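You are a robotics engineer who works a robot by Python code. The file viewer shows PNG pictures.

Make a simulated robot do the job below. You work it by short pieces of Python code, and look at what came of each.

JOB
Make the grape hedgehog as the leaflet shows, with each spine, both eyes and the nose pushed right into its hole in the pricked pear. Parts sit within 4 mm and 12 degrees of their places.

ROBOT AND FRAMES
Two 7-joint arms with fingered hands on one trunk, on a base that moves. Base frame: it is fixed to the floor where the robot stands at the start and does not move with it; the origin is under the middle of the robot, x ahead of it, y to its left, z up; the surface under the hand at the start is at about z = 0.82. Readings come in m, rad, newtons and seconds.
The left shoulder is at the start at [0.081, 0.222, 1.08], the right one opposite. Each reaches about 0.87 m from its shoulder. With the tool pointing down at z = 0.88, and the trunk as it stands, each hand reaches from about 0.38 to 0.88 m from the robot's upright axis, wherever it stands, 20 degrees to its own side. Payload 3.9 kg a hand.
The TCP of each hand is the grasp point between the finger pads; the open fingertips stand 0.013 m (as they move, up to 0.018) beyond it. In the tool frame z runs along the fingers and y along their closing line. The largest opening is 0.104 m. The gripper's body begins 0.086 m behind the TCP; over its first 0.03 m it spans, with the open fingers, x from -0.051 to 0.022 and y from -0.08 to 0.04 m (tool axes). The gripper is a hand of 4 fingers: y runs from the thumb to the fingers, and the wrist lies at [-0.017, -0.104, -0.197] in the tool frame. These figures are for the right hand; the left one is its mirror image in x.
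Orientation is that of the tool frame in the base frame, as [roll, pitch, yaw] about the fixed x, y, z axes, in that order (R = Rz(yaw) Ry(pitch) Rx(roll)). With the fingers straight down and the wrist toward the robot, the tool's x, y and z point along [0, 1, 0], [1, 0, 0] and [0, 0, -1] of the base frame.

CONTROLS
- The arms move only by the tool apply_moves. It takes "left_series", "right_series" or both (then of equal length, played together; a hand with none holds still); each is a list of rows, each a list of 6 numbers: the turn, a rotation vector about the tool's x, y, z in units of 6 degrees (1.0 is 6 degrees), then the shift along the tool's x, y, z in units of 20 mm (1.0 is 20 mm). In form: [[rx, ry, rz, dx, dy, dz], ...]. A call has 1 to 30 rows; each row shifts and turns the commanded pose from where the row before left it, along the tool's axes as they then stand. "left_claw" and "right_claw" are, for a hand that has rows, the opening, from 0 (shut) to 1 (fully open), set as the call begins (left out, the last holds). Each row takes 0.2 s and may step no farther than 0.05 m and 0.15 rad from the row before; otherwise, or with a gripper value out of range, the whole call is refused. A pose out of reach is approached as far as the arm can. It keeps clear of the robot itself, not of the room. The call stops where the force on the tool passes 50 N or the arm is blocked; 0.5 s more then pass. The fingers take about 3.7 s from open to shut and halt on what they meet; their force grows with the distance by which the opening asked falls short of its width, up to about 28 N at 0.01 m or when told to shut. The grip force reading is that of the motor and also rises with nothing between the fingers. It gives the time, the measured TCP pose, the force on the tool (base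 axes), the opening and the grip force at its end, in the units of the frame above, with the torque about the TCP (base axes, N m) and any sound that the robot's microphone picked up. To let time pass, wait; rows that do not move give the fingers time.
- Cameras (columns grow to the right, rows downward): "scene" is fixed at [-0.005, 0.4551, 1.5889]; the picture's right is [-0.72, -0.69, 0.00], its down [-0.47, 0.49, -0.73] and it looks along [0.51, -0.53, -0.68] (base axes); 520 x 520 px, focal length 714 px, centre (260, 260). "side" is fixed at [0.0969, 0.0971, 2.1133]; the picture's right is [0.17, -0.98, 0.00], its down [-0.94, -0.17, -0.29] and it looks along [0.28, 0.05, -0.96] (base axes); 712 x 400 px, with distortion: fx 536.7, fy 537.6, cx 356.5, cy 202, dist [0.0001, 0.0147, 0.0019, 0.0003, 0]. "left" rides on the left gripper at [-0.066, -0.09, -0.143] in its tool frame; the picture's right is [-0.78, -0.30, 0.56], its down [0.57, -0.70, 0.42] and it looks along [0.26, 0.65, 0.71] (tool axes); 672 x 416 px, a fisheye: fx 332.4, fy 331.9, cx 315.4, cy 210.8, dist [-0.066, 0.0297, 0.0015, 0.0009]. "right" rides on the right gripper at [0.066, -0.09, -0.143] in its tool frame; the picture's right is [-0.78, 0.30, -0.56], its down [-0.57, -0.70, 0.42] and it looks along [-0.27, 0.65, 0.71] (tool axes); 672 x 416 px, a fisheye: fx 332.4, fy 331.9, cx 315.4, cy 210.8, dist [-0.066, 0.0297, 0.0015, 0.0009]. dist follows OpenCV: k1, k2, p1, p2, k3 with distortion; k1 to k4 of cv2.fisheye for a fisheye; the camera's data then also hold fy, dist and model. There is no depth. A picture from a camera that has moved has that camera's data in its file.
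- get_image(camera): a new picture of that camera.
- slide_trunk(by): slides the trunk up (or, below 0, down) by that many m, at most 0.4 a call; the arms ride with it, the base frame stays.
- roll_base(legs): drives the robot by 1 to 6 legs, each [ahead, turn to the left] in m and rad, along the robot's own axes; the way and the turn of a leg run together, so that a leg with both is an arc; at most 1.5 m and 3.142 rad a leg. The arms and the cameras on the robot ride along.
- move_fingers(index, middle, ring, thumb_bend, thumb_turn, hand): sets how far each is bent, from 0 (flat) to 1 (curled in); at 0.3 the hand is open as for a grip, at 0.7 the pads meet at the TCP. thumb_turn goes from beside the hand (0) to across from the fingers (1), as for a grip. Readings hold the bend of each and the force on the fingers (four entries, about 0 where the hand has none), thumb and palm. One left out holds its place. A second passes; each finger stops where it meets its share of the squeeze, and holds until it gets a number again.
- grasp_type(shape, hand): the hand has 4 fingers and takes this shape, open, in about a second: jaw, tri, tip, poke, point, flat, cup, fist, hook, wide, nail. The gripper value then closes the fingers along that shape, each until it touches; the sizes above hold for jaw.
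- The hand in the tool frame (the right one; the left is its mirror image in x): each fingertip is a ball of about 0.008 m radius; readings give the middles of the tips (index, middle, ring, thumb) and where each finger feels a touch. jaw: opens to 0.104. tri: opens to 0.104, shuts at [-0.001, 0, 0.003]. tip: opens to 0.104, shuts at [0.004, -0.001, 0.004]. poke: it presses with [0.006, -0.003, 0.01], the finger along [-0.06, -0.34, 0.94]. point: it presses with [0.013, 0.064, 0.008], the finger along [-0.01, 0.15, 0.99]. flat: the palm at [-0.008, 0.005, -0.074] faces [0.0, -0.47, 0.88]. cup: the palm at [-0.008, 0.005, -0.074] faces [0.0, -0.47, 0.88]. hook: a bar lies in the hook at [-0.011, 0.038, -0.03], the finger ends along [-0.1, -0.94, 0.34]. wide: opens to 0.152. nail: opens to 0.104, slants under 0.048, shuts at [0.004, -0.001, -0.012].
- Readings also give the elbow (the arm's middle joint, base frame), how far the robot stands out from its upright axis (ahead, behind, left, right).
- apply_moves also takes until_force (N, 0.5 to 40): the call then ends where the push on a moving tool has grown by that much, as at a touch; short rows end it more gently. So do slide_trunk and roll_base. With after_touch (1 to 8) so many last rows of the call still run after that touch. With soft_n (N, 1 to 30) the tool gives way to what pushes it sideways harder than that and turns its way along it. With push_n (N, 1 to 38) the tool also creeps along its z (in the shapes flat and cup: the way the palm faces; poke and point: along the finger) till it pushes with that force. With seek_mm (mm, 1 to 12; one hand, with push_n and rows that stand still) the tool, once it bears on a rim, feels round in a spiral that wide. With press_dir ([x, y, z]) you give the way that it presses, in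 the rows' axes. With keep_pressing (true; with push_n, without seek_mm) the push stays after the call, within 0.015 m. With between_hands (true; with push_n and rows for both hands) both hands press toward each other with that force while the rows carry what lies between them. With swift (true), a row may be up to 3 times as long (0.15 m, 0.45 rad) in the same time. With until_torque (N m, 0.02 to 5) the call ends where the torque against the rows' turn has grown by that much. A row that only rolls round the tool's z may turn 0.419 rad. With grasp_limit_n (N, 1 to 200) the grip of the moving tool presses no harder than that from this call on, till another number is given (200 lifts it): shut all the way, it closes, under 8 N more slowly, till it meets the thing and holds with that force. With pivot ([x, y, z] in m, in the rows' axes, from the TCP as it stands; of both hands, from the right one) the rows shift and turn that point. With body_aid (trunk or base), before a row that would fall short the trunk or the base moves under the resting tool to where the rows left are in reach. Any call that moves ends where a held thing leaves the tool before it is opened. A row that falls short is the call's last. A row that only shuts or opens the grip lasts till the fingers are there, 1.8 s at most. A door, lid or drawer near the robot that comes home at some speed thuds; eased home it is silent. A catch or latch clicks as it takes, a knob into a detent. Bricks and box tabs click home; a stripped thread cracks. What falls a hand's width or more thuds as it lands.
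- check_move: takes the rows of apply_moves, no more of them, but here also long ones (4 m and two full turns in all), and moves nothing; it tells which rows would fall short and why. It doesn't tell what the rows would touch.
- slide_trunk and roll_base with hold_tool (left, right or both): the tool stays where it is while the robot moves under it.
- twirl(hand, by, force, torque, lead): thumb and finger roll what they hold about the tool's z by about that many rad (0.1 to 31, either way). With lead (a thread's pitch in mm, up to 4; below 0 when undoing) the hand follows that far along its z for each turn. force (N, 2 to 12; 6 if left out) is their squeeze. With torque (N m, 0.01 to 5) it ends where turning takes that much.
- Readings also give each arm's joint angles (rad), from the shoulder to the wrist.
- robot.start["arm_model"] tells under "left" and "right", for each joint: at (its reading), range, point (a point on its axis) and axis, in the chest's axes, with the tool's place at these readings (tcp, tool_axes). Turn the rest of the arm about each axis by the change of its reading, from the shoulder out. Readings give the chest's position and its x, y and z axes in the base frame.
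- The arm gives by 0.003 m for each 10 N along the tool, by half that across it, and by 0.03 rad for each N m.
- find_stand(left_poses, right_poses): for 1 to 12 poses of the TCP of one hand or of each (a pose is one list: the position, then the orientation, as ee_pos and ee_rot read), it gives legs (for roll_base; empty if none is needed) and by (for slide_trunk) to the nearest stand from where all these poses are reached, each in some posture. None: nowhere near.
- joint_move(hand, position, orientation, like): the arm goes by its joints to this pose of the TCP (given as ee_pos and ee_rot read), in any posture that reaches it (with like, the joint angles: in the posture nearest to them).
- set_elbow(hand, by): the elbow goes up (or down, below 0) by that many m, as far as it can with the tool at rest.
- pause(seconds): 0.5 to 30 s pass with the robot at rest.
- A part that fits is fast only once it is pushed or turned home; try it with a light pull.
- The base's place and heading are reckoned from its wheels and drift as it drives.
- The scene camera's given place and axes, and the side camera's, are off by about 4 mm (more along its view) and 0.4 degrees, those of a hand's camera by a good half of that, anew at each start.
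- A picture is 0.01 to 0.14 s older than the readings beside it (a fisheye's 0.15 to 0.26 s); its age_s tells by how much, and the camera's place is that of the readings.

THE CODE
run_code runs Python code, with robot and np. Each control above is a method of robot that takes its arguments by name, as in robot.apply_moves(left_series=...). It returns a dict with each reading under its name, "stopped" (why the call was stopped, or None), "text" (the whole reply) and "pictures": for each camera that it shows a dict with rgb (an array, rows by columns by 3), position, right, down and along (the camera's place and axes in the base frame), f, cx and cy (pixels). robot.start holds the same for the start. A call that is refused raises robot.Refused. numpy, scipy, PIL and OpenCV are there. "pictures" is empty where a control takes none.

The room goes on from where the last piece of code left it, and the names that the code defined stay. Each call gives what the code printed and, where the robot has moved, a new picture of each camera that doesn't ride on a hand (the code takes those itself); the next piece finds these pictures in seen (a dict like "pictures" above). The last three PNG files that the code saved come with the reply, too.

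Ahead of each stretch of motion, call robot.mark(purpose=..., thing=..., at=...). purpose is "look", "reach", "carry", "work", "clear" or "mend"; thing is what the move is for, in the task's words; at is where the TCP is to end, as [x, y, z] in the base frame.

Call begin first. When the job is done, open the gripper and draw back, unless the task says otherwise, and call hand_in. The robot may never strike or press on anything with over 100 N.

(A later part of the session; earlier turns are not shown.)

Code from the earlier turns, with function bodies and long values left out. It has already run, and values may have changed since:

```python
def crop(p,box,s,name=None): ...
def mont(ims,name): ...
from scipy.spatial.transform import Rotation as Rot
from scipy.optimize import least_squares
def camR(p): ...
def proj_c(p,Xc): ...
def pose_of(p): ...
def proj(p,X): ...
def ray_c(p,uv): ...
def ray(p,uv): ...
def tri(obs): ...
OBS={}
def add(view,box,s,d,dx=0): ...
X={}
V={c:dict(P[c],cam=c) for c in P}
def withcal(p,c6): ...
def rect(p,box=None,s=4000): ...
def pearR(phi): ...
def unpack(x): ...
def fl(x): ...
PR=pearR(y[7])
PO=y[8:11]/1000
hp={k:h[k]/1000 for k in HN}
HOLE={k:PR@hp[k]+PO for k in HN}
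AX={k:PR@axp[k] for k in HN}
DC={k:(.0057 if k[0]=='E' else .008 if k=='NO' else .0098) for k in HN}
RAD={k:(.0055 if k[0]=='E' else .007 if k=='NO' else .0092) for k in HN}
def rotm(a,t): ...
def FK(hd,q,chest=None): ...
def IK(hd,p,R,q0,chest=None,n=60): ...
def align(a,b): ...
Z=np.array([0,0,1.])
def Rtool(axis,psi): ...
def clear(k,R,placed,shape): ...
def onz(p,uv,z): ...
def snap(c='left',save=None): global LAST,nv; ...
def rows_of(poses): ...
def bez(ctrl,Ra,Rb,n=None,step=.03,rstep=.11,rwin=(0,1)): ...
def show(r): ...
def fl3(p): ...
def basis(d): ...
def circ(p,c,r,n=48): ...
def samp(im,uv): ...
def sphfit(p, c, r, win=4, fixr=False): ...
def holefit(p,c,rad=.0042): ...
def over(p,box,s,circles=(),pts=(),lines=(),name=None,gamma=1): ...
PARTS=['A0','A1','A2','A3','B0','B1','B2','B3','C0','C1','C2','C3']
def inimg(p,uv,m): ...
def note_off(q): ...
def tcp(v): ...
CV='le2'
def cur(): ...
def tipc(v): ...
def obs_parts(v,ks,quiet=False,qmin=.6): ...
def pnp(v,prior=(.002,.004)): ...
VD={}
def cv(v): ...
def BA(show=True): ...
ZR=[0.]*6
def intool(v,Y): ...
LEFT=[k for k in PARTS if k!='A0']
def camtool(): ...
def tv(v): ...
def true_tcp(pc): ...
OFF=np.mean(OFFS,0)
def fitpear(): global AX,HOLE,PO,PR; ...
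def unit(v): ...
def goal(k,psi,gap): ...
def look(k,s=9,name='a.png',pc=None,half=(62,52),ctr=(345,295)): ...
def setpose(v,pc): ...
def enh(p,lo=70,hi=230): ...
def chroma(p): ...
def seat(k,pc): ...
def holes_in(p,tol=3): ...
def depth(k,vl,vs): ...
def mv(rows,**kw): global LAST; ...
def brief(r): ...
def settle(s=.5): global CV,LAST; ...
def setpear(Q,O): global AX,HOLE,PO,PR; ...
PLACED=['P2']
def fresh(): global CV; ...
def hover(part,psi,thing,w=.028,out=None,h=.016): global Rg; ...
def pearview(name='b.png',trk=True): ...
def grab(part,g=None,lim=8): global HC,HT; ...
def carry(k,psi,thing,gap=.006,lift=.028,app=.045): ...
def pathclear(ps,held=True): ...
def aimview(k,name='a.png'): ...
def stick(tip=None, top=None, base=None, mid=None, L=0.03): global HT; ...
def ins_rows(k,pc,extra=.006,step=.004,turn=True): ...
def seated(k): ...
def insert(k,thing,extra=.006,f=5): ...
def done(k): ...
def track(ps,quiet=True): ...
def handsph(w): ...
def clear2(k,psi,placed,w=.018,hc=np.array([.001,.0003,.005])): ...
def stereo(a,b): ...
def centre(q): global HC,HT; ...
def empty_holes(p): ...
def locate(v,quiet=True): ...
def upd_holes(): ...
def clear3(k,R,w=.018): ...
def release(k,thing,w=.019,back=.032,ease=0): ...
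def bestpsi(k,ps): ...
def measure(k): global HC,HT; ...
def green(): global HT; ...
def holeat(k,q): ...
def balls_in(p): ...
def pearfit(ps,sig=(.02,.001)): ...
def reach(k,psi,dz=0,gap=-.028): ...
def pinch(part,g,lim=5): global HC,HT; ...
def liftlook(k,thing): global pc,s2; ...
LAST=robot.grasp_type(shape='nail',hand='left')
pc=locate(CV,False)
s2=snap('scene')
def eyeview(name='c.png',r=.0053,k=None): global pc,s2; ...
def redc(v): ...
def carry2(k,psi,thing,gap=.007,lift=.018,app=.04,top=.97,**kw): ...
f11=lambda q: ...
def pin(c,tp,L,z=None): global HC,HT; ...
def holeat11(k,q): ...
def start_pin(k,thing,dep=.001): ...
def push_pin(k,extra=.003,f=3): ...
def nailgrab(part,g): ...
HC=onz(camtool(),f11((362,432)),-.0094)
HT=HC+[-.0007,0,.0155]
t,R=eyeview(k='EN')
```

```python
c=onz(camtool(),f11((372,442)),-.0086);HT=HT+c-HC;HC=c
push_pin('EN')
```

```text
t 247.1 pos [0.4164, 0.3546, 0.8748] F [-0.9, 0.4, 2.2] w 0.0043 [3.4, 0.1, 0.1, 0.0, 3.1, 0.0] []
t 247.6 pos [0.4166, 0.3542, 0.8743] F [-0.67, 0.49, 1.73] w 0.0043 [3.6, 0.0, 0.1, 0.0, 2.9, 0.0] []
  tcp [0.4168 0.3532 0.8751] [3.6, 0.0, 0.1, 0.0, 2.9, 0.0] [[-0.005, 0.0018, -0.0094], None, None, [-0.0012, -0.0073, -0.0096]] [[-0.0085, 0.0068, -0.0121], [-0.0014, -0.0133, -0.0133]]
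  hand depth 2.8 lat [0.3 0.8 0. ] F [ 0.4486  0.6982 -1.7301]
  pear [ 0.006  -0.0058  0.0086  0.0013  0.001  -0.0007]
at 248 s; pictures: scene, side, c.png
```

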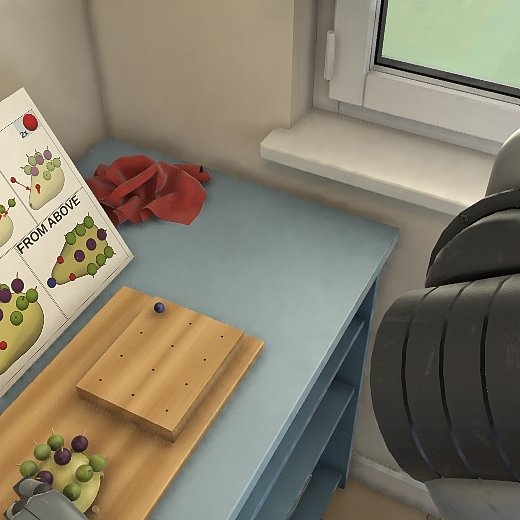

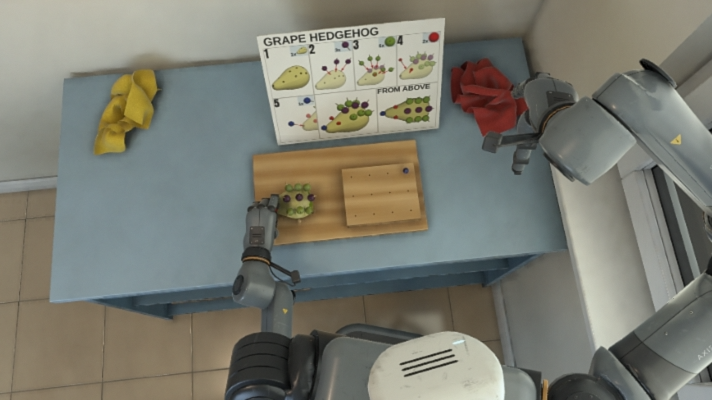

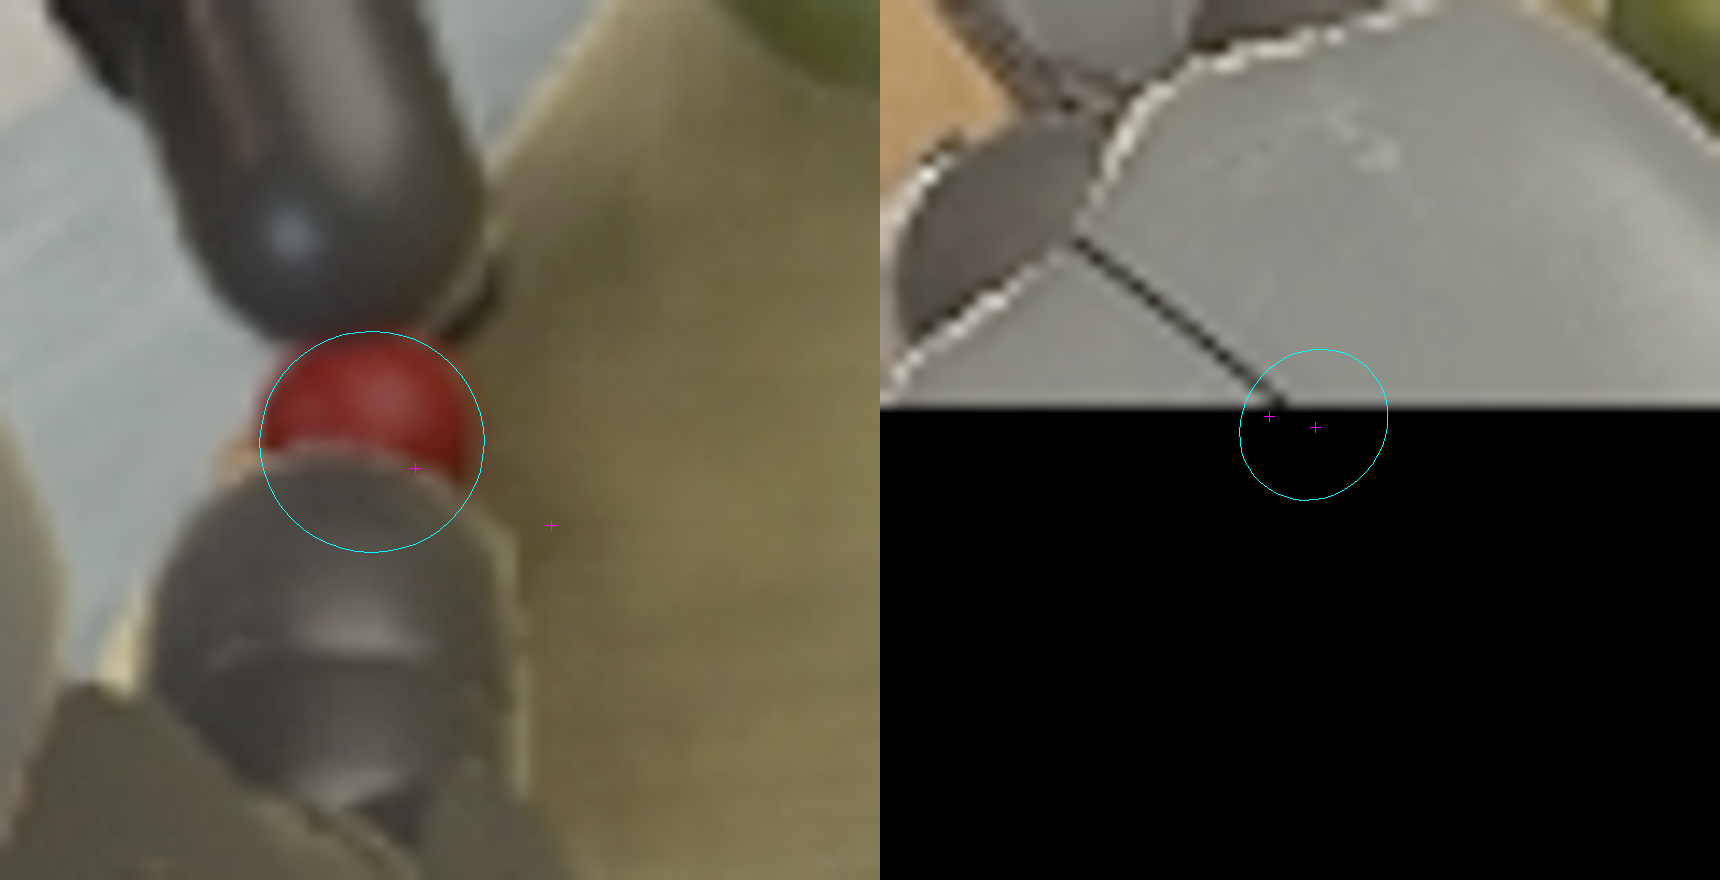

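```python
done('EN');release('EN','eye',w=.022,back=.03)
c1,e=tri([(cv('left'),(360,329)),(cv('side'),(253.5,155.5)),(cv('le2'),(176,368))]);print('board far-left corner',c1,e,PR.T@(c1-HOLE['NO']))
HC=np.array([-.003,-.003,-.012]);HT=HC+[0,0,.0184]
SP=[((.036,.02,-.025),.013),((.033,-.005,-.035),.012),((0,-.038,-.017),.013),((0,-.048,-.045),.016),((-.008,.03,-.015),.012),((-.01,.048,-.035),.013),((.011,.025,-.02),.013),((.04,.03,-.07),.013),((.035,-.04,-.10),.018),((0,-.06,-.10),.022),((.017,-.104,-.197),.055),(tuple(OFF),.025)]
for p_ in(-60,-45,-30,-15,0,15):
    tg,Rb=goal('NO',p_,-.014);print(p_,[round(float((tg+Rb@q)[2]-r),3) for q,r in SP],round(min(np.linalg.norm(tg+Rb@q-HOLE[j]-AX[j]*DC[j])-r-RAD[j] for q,r in SP+[((-.008,.012,-.012),.009)] for j in PLACED),4))
G=np.array([-.0036,-.0025,-.0115]);hover('A3',-15,'nose',w=.026,h=.02);pearview();print(LAST['left_fingertips'])
for p_ in(-30,-15): print(p_,reach('NO',p_,0,-.014))
```

```text
t 248.8 pos [0.4141, 0.3533, 0.875] F [0.22, -0.05, 0.54] w 0.0214 [0.0, 0.0, 0.1, 0.0, 0.0, 0.0] []
t 249.8 pos [0.3955, 0.3525, 0.8981] F [0.2, -0.4, 0.8] w 0.0224 [0.1, 0.0, 0.0, 0.0, 0.0, 0.0] []
board far-left corner [0.5499 0.4466 0.8345] [array([ 0.1, -1.2]), array([-0.3,  0.1]), array([0.1, 0.8])] [-0.0218  0.1496 -0.0333]
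-60 [0.876, 0.865, 0.833, 0.839, 0.886, 0.912, 0.881, 0.911, 0.871, 0.858, 0.847, 0.869] 0.0074
-45 [0.867, 0.858, 0.835, 0.842, 0.885, 0.91, 0.877, 0.9, 0.866, 0.861, 0.85, 0.887] 0.0039
-30 [0.858, 0.852, 0.838, 0.846, 0.882, 0.905, 0.871, 0.889, 0.864, 0.867, 0.859, 0.909] 0.003
-15 [0.849, 0.848, 0.843, 0.853, 0.878, 0.898, 0.865, 0.878, 0.865, 0.876, 0.872, 0.931] 0.0055
0 [0.841, 0.845, 0.85, 0.861, 0.872, 0.889, 0.858, 0.868, 0.869, 0.886, 0.889, 0.953] 0.0104
15 [0.835, 0.844, 0.857, 0.87, 0.865, 0.879, 0.852, 0.86, 0.875, 0.898, 0.909, 0.973] 0.0137
t 254.5 pos [0.5681, 0.0612, 0.8781] F [0.3, 0.0, -0.1] w 0.0257 [0.0, 0.0, 0.0, 0.1, 0.1, 0.1] []
  locate le152 ['A3', 'hA1', 'hB2', 'hB3'] [-0.     -0.0004  0.0036  0.0004  0.001  -0.0006] 0.27
  to go [0.0006 0.0003 0.019 ]
  pear [ 0.     -0.0001  0.0029  0.0009  0.001   0.    ] [[], [], [], ['P2', 'P1', 'P3', 'F2', 'F3', 'F1', 'N2', 'N3', 'N1', 'EF'], ['P2', 'P1', 'P3', 'EF'], []]
[[-0.009, 0.0199, -0.0106], [0.0111, -0.0036, -0.0459], [0.0302, -0.0071, -0.0543], [0.0002, -0.0216, -0.0125]]
Traceback (most recent call last):
  File "code79", line 9, in <module>
    for p_ in(-30,-15): print(p_,reach('NO',p_,0,-.014))
                                 ~~~~~^^^^^^^^^^^^^^^^^
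  File "code58", line 6, in reach
    return robot.check_move(left_series=rows_of(ps))['text'].split('left fingertips')[0][:130].strip()
           ~~~~~~~~~~~~~~~~^^^^^^^^^^^^^^^^^^^^^^^^^
Refused: the rows must be a list of 1 to 30 entries
at 255 s; pictures: scene, side, b.png
```

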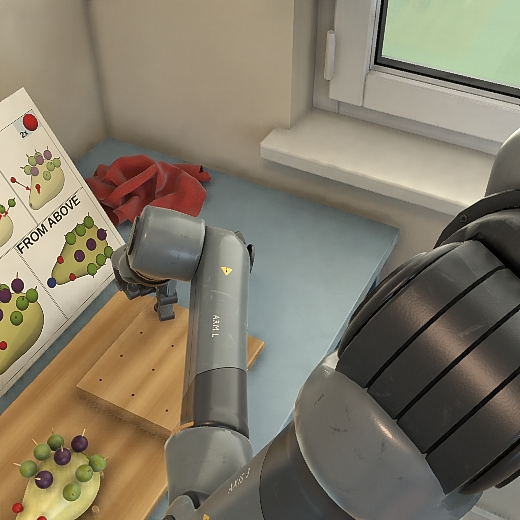

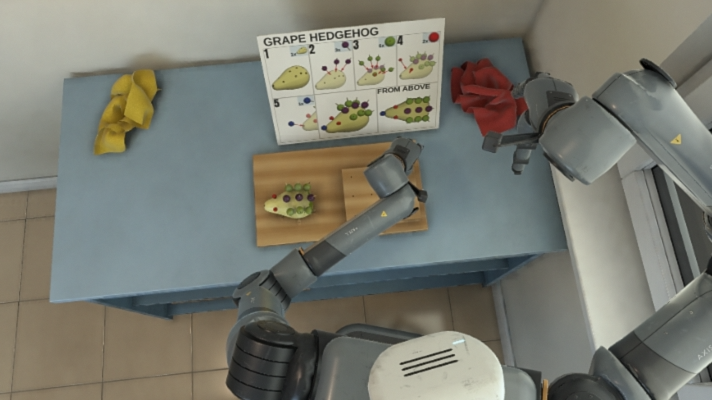

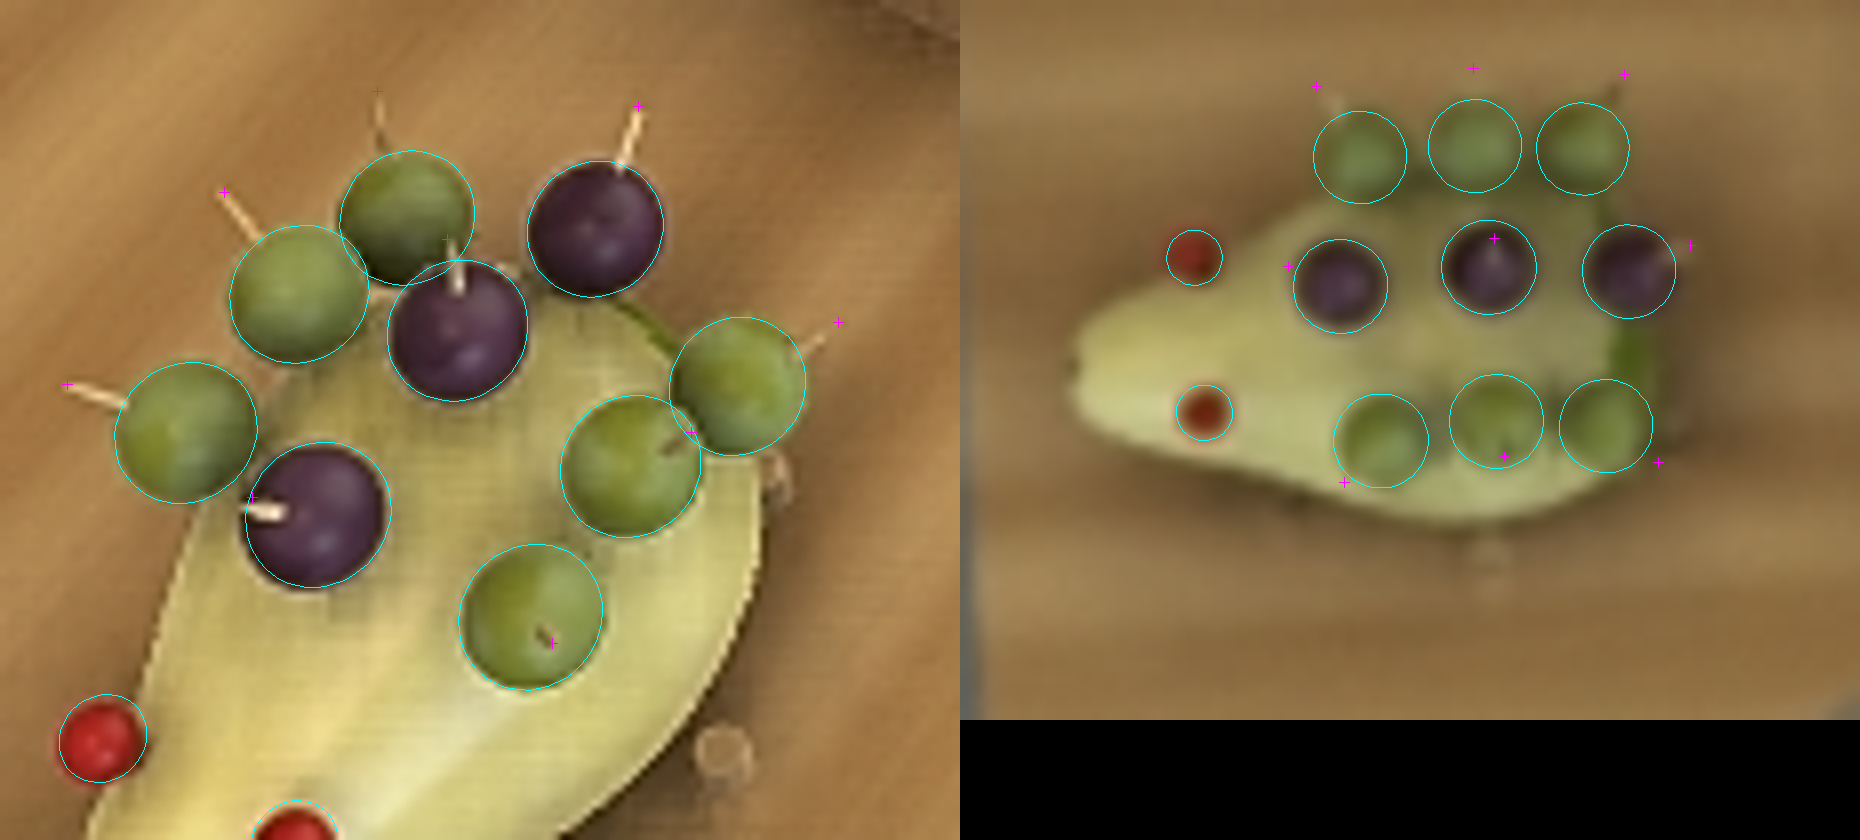

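```python
t,R=true_tcp(cv(CV));e=R.T@(X['A3']-t)-np.array([-.0036,-.0022,-.0117]);X['hA3']=np.r_[X['A3'][:2],.8608]
mv([[0,0,0]+list(e*np.array(s)/.02) for s in([.5,.5,.3],[.5,.5,.35],[0,0,.25],[0,0,.1])]);print(LAST.get('left_touch'))
mv([ZR]*2,left_claw=0,grasp_limit_n=5);LEFT.remove('A3');brief(settle());t,R=eyeview(r=.0072);print(R.T@(X['A3']-t),list(OBS.get(CV,{})))
```

```text
t 256.1 pos [0.5685, 0.0609, 0.8578] F [0.7, -0.5, -0.9] w 0.0257 [0.1, 0.0, 0.1, 0.0, 0.0, 0.0] []
None
t 257.8 pos [0.5686, 0.0608, 0.8579] F [-0.14, -0.06, -0.16] w 0.0085 [4.0, 0.0, 0.1, 0.0, 3.8, 0.0] []
t 258.3 pos [0.5686, 0.0609, 0.8579] F [-0.16, 0.26, -0.18] w 0.0084 [3.9, 0.1, 0.0, 0.0, 3.8, 0.0] []
  tcp [0.5687 0.0613 0.8578] [3.9, 0.1, 0.0, 0.0, 3.8, 0.0] [[-0.0063, 0.0038, -0.011], None, None, [-0.0019, -0.0099, -0.0108]] [[-0.0078, 0.009, -0.0113], [-0.0005, -0.0156, -0.0126]]
[-0.0034 -0.0023 -0.0108] ['hA1', 'hB2', 'hB3']
at 258 s; pictures: scene, side, c.png
```

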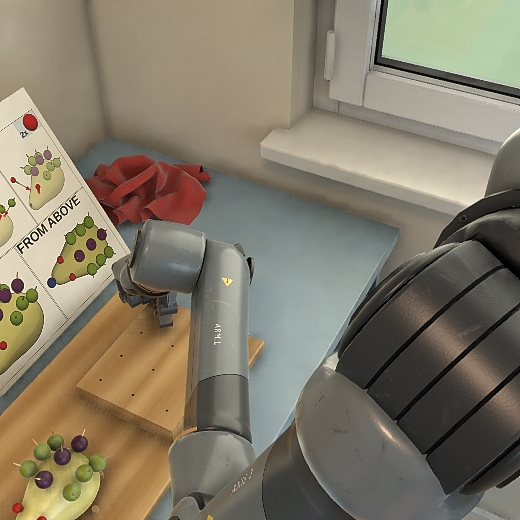

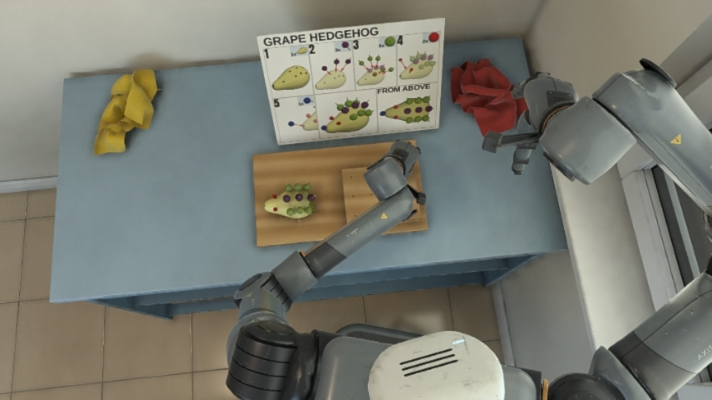

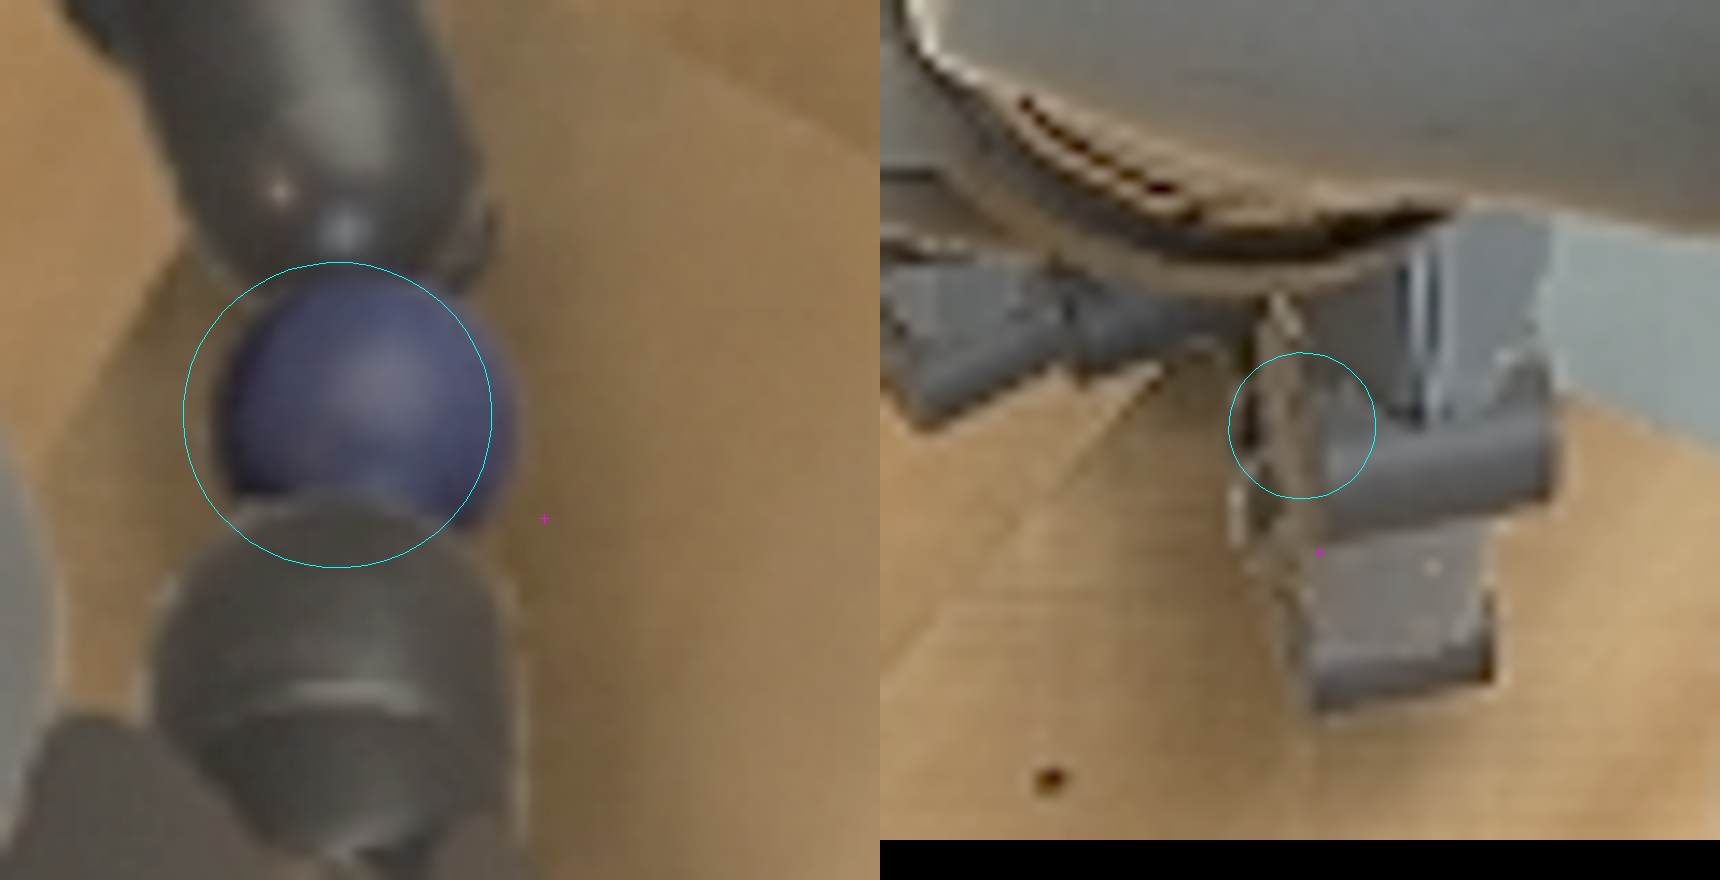

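```python
HC=onz(camtool(),f11((363,424)),-.0102);HT=HC+[0,0,.0184];print(HC)
k='NO';p,R=cur();tg,Rb=goal(k,-5,.008)
ps=[(p+Z*.022*s,R) for s in(0,.13,.35,.65)];p1=p+Z*.022;c2=tg+AX[k]*.06;c2[2]=1.02
ps+=bez([p1,np.r_[p1[:2],1.0],c2,tg+AX[k]*.04,tg],R,Rb,n=24,rwin=(.05,.88));rows=rows_of(ps)
SP2=SP+[(tuple(HT),.002),(tuple(HC),.008)]
print('step',np.linalg.norm(np.array(rows)[:,3:],axis=1).max()*.02,'minz',min((p_+R_@q)[2]-r for p_,R_ in ps[6:] for q,r in SP2))
m=min(np.linalg.norm(p_+R_@q-HOLE[j]-AX[j]*l)-r-rr for p_,R_ in ps for q,r in SP2 for j in PLACED for l,rr in((DC[j],RAD[j]),(.028*(RAD[j]>.008),.001)));print('clear',m);assert m>.01
ck=robot.check_move(left_series=rows_of(ps+[(tg-AX[k]*.022,Rb)]))['text'];assert ck.startswith('every row'),ck
robot.mark(purpose='carry',thing='nose',at=fl3(goal(k,-5,-.011)[0]))
mv(rows,grasp_limit_n=4);settle();t,R=eyeview(k='NO',r=.0072);track([pc,cv(s2),cv(snap('side'))],False);t,R=eyeview(k='NO',r=.0072);ins_rows('NO',pc);print(list(OBS[CV]),LAST['left_joint angles'])
mont([over(pc,(303,257,353,302),18,gamma=.8),crop(V[CV],(240,140,490,340),4)],'b.png')
```

```text
[-0.0032 -0.003  -0.0102]
step 0.03573870386918996 minz 0.8575902726277139
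clear 0.0299373901531682
t 264.2 pos [0.4158, 0.3948, 0.876] F [-0.7, 0.2, 0.1] w 0.008 [3.4, 0.0, 0.0, 0.1, 3.5, 0.0] []
  tcp [0.416  0.3932 0.8767] [3.4, 0.0, 0.0, 0.0, 3.4, 0.0] [[-0.0061, 0.0045, -0.0102], None, None, [-0.0015, -0.0095, -0.0111]] [[-0.0081, 0.0089, -0.0108], [-0.0005, -0.0156, -0.0126]]
  pear [-0.0001 -0.0001  0.0024  0.0009  0.0011 -0.    ] [[], [], [], ['P2', 'P1', 'P3', 'F1', 'N3', 'N1', 'EF', 'EN'], ['P2', 'P1', 'P3', 'F2', 'F3', 'F1', 'N2', 'N3', 'N1', 'EF'], ['P2', 'P1', 'P3', 'EF']]
  tcp [0.416  0.3932 0.8767] [3.4, 0.0, 0.0, 0.0, 3.4, 0.0] [[-0.0061, 0.0045, -0.0102], None, None, [-0.0015, -0.0095, -0.0111]] [[-0.0081, 0.0089, -0.0108], [-0.0005, -0.0156, -0.0126]]
  lat [0.002  0.0006 0.    ] gap 0.0071 angle 0.0
['hB0', 'hC0'] [-0.368, 0.564, 0.37, 1.587, 1.927, -1.056, -0.641]
at 265 s; pictures: scene, side, c.png, b.png
```

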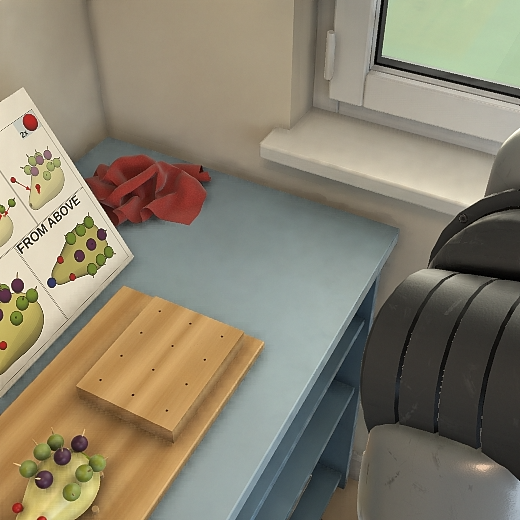

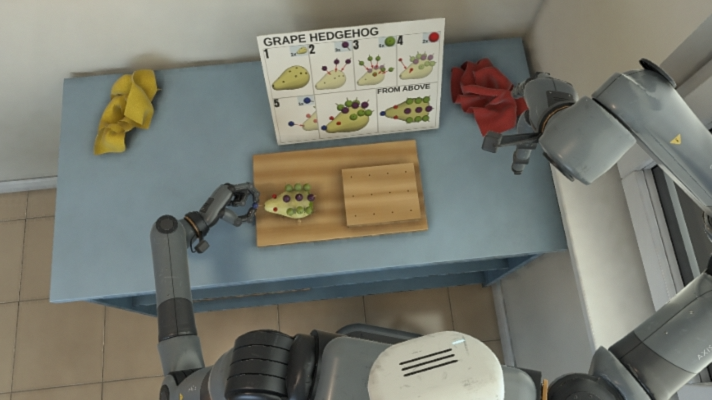

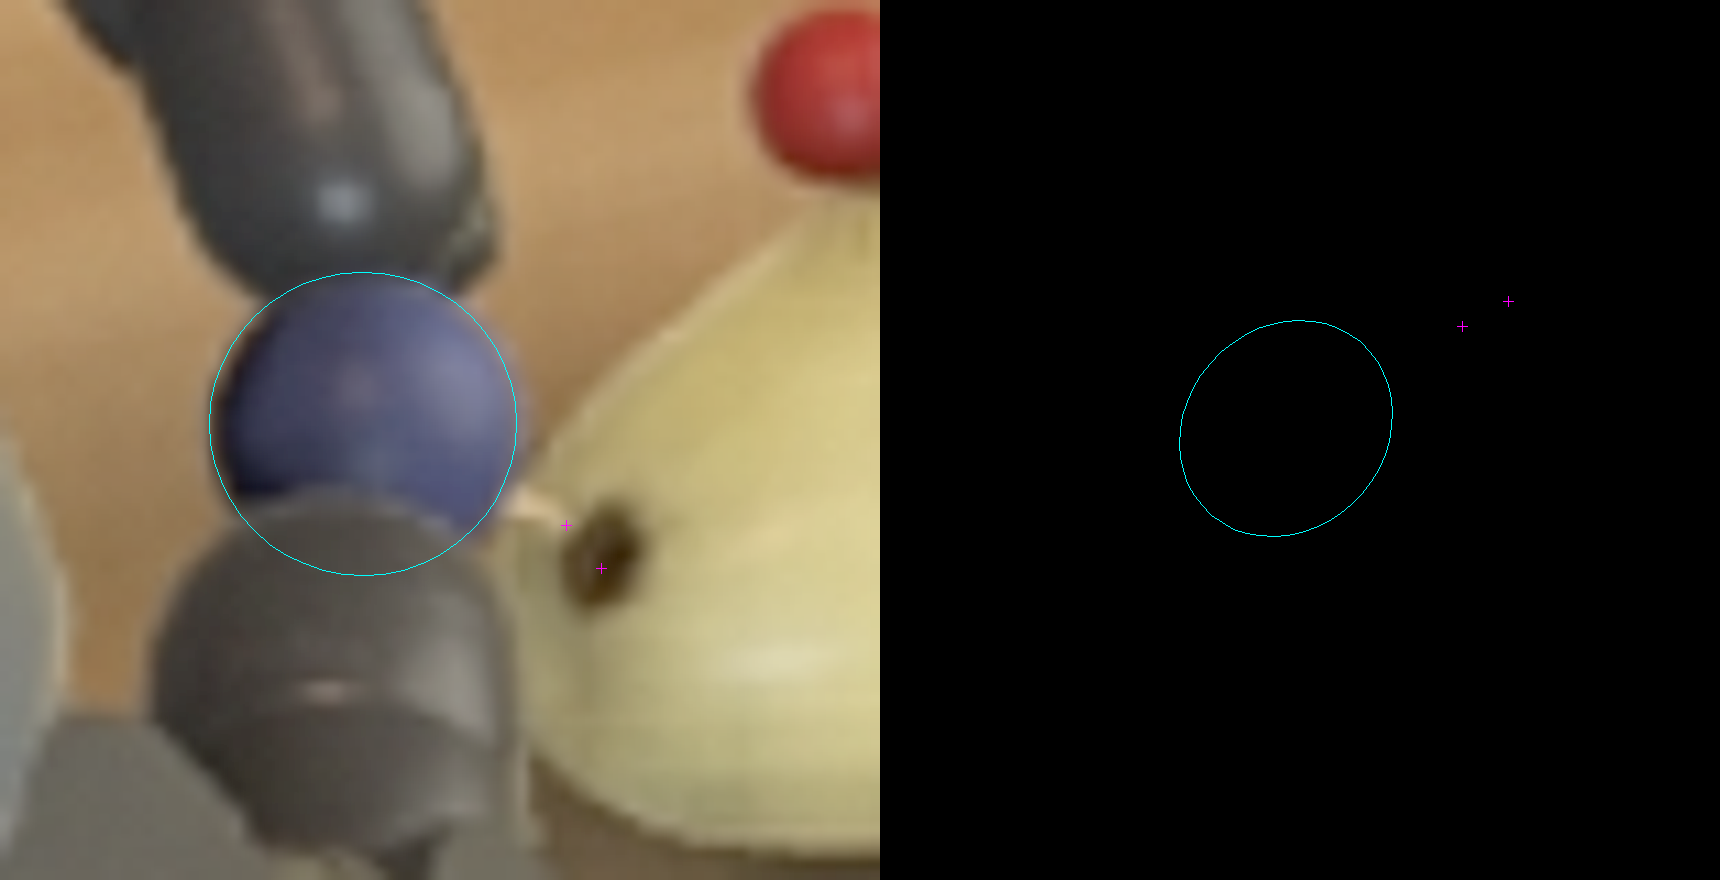

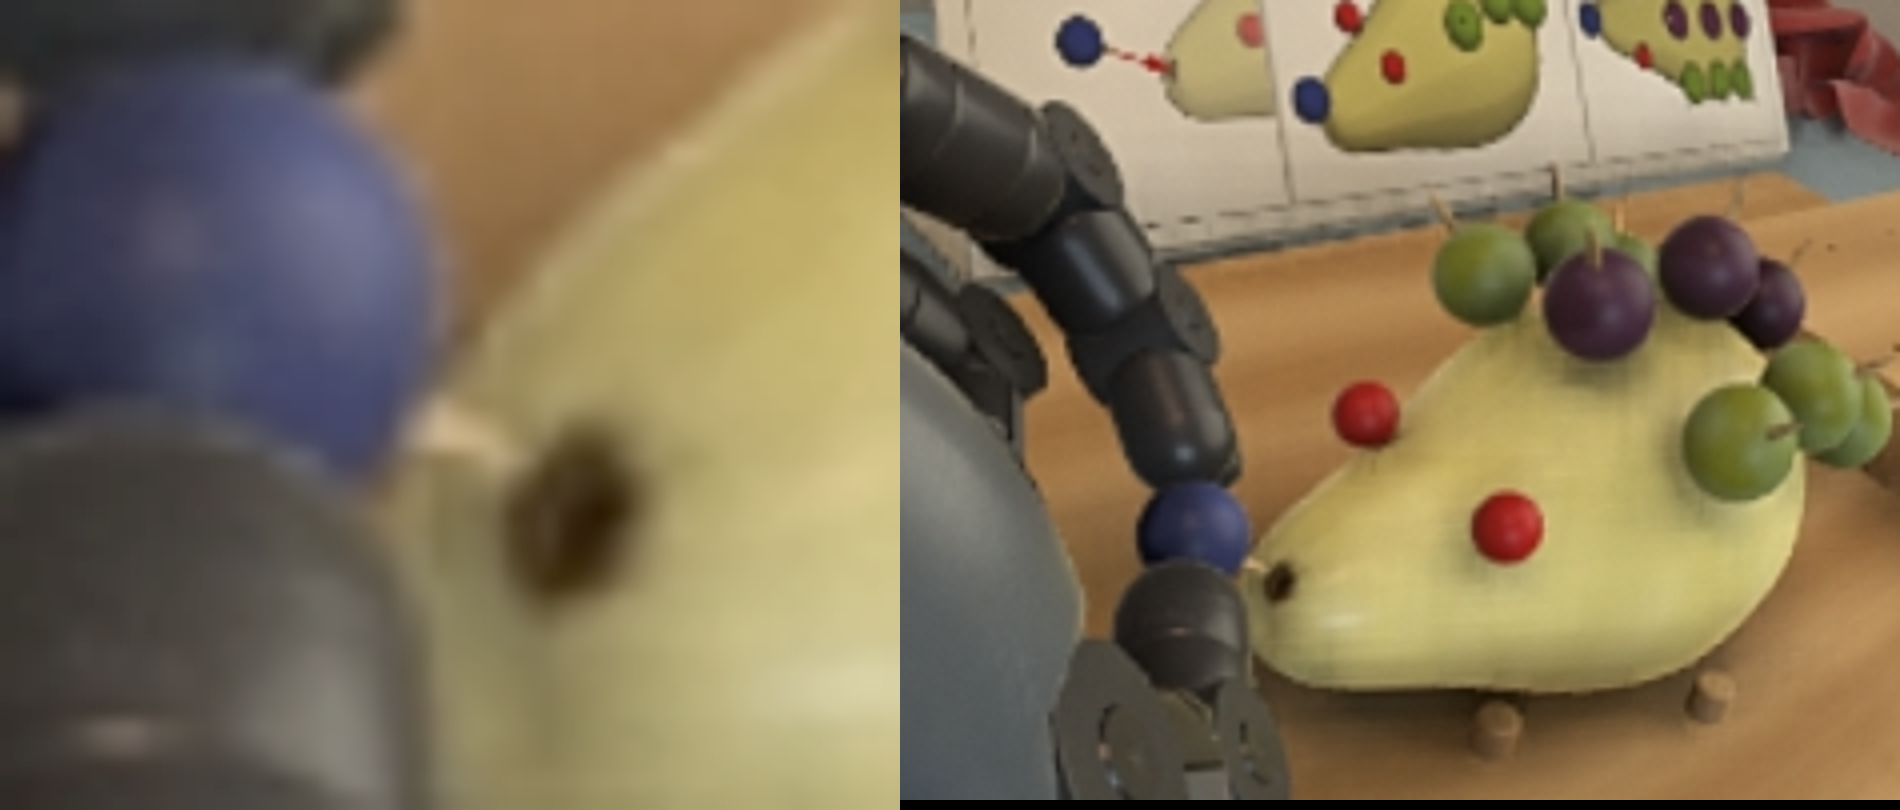

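```python
for k_ in PARTS:
    if 'h'+k_ not in X: X['h'+k_]=np.r_[X[k_][:2],.8608]
sd=snap('side');track([cv(s2),cv(sd)],False);pc=locate(CV)
for j,uv in balls_in(pc).items(): X['b'+j]=HOLE[j]+AX[j]*(DC[j]-.0004);OBS[CV]['b'+j]=uv
VD.pop(CV);pc,x,e=pnp(CV,(.001,.002));setpose(CV,pc);print(list(OBS[CV]),x,e);t,R=true_tcp(pc)
o,d_=ray(pc,f11((602,556)));Y=o+d_[0]*((PO-o)@PR[:,1])/(d_[0]@PR[:,1]);print('on plane',PR.T@(Y-PO),hp['NO'],(proj(pc,HOLE['NO'])[0]-[280,235])*11)
a=sphfit(pc,t+R@HC,.0072,win=2);b=sphfit(cv(sd),t+R@HC,.0072,win=2,fixr=True);cc,e=tri([(pc,a[0]),(cv(sd),b[0])]);print((a[0]-[280,235])*11,a[1:],b,R.T@(cc-t),e,HC)
over(cv(sd),(240,185,290,225),22,circles=[(t+R@HC,.0072)],pts=[t+R@HT,HOLE['NO'],Y],name='a.png',gamma=.8)
```

```text
pear [ 0.     -0.0001  0.0036  0.0009  0.001   0.    ] [[], [], ['P2', 'P1', 'P3', 'F2', 'F3', 'F1', 'N2', 'N3', 'N1', 'EF'], ['P2', 'P1', 'P3', 'EF']]
['hB0', 'hC0', 'hC1', 'bP2', 'bP1', 'bF1', 'bN1', 'bEF', 'bEN'] [ 0.0005  0.001  -0.0023  0.0013 -0.0006 -0.0013] 0.3937383173115945
on plane [-0.0858 -0.     -0.0278] [-0.0861  0.     -0.0293] [592.8886 578.392 ]
[366.5061 430.9653] (np.float64(0.007329240220999229), np.float64(0.8055555555555556)) (array([255.1963, 205.5479]), np.float64(0.007200000000000001), np.float64(1.0)) [-0.0045 -0.0051 -0.0127] [array([0.1, 0.1]), array([-0., -0.])] [-0.0032 -0.003  -0.0102]
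at 265 s; pictures: a.png
```

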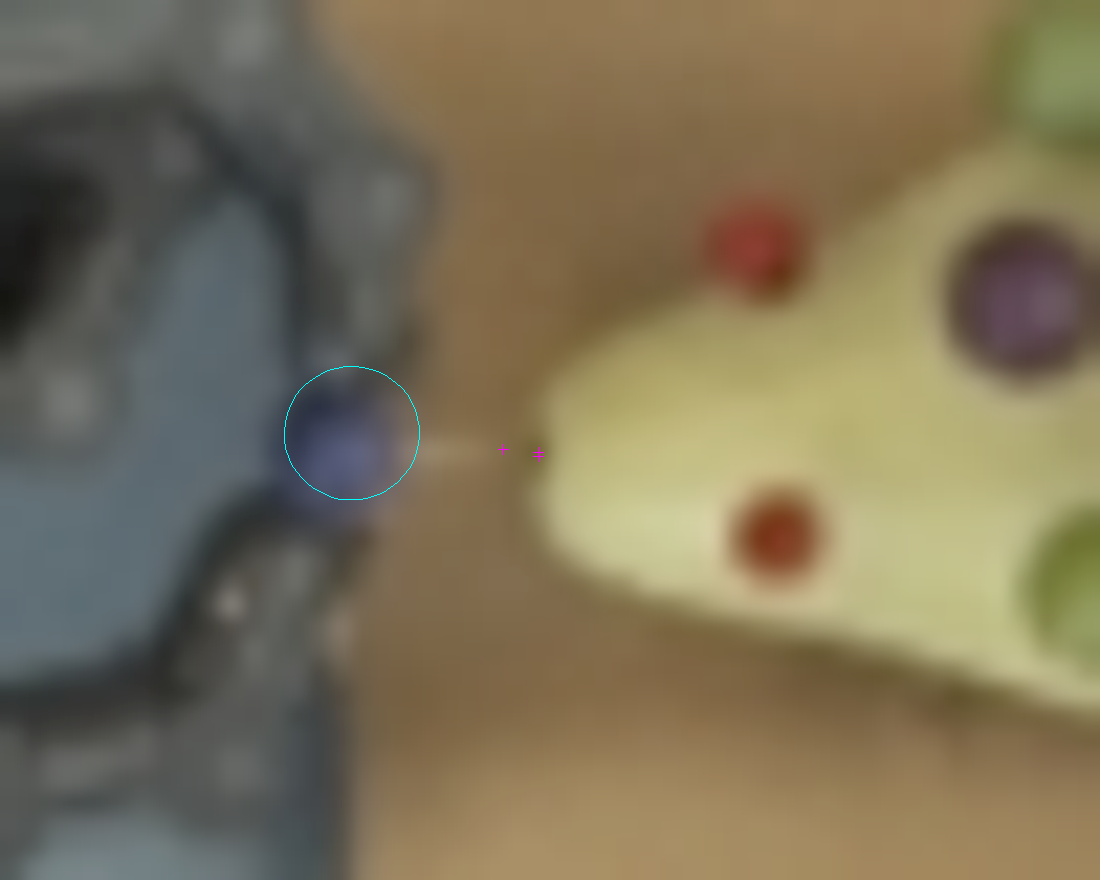

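```python
VD.pop(CV);p0=cv(CV);psd=cv(sd);ks=list(OBS[CV]);hc0=onz(camtool(),a[0],-.0104)
def mk(x):
    q=dict(p0);q['Rc']=Rot.from_rotvec(x[:3]).as_matrix()@p0['Rc'];q['tc']=p0['tc']+x[3:6];hc=hc0+unit(hc0-OFF)*x[6];return q,hc,hc+.0184*unit(np.r_[x[7:9],1]),PO+PR@(hp['NO']+x[9:12])
def f(x):
    q,hc,ht,H=mk(x);t,R=true_tcp(q)
    return np.concatenate([(proj(q,X[k])[0]-OBS[CV][k])/(.8 if k[0]=='b' else .3) for k in ks]+[(proj(psd,t+R@hc)[0]-b[0])/.25,(proj(psd,t+R@ht)[0]-[240+495/22,185+455/22])/[.8,.4],(proj(q,t+R@ht)[0]-f11((578,530)))/[1,.5],(proj(q,H)[0]-f11((602,556)))/.5,(proj(psd,H)[0]-[240+540/22,185+455/22])/.4,x[:3]/.002,x[3:6]/.001,[x[6]/.0008],x[7:9]/.06,x[9:12]/[.0008,.0004,.0015]])
s=least_squares(f,np.zeros(12),x_scale=.001);pc,HC,HT,H=mk(s.x);setpose(CV,pc);print(s.x,s.fun.round(1),HC,unit(HT-HC))
hp['NO']=hp['NO']+s.x[9:12];setpear(PR,PO)
start_pin('NO','nose',dep=.0005)
def loc2():
    global pc
    pc=locate(CV)
    for j,uv in balls_in(pc).items(): X['b'+j]=HOLE[j]+AX[j]*(DC[j]-.0004);OBS.setdefault(CV,{})['b'+j]=uv
    VD.pop(CV,None);pc,x,e=pnp(CV,(.001,.002));setpose(CV,pc)
t,R=eyeview(k='NO',r=.0072);ins_rows('NO',pc);sd=snap('side')
mont([over(pc,(303,257,353,302),18,gamma=.8),over(cv(sd),(240,185,290,225),20,circles=[(t+R@HC,.0072)],pts=[HOLE['NO']],gamma=.8)],'a.png')
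```

```text
[ 0.0013  0.0006 -0.0001 -0.0001 -0.0001 -0.0007 -0.0004 -0.0112  0.0038  0.0001  0.0001  0.0009] [-0.5 -0.2  0.   0.6  0.3  0.1 -1.1 -0.3  1.1  0.9  0.2  0.1 -0.9 -0.4  1.  -0.1 -0.  -1.   0.5 -0.8 -0.3  0.9 -0.4 -0.2  0.1  0.2 -0.2 -0.1  0.7  0.3 -0.1
 -0.1 -0.1 -0.7 -0.5 -0.2  0.1  0.1  0.2  0.6] [-0.0035 -0.0038 -0.0107] [-0.0112  0.0038  0.9999]
  lat [ 0.0019  0.0015 -0.    ] gap 0.0068 angle 0.6
t 265.8 pos [0.4195, 0.39, 0.8716] F [1.1, 0.6, 0.8] w 0.008 [3.4, 0.0, 0.0, 0.0, 3.3, 0.0] []
t 266.3 pos [0.4195, 0.3902, 0.8717] F [-0.15, -0.25, 0.43] w 0.008 [3.3, 0.1, 0.0, 0.0, 3.5, 0.0] []
  tcp [0.4195 0.3902 0.8729] [3.3, 0.1, 0.0, 0.0, 3.5, 0.0] [[-0.006, 0.0041, -0.0106], None, None, [-0.0027, -0.0101, -0.0109]] [[-0.0081, 0.0089, -0.0108], [-0.0005, -0.0156, -0.0126]]
  lat [ 0.     -0.0005  0.    ] gap 0.0017 angle 0.2
at 266 s; pictures: scene, side, c.png, a.png
```

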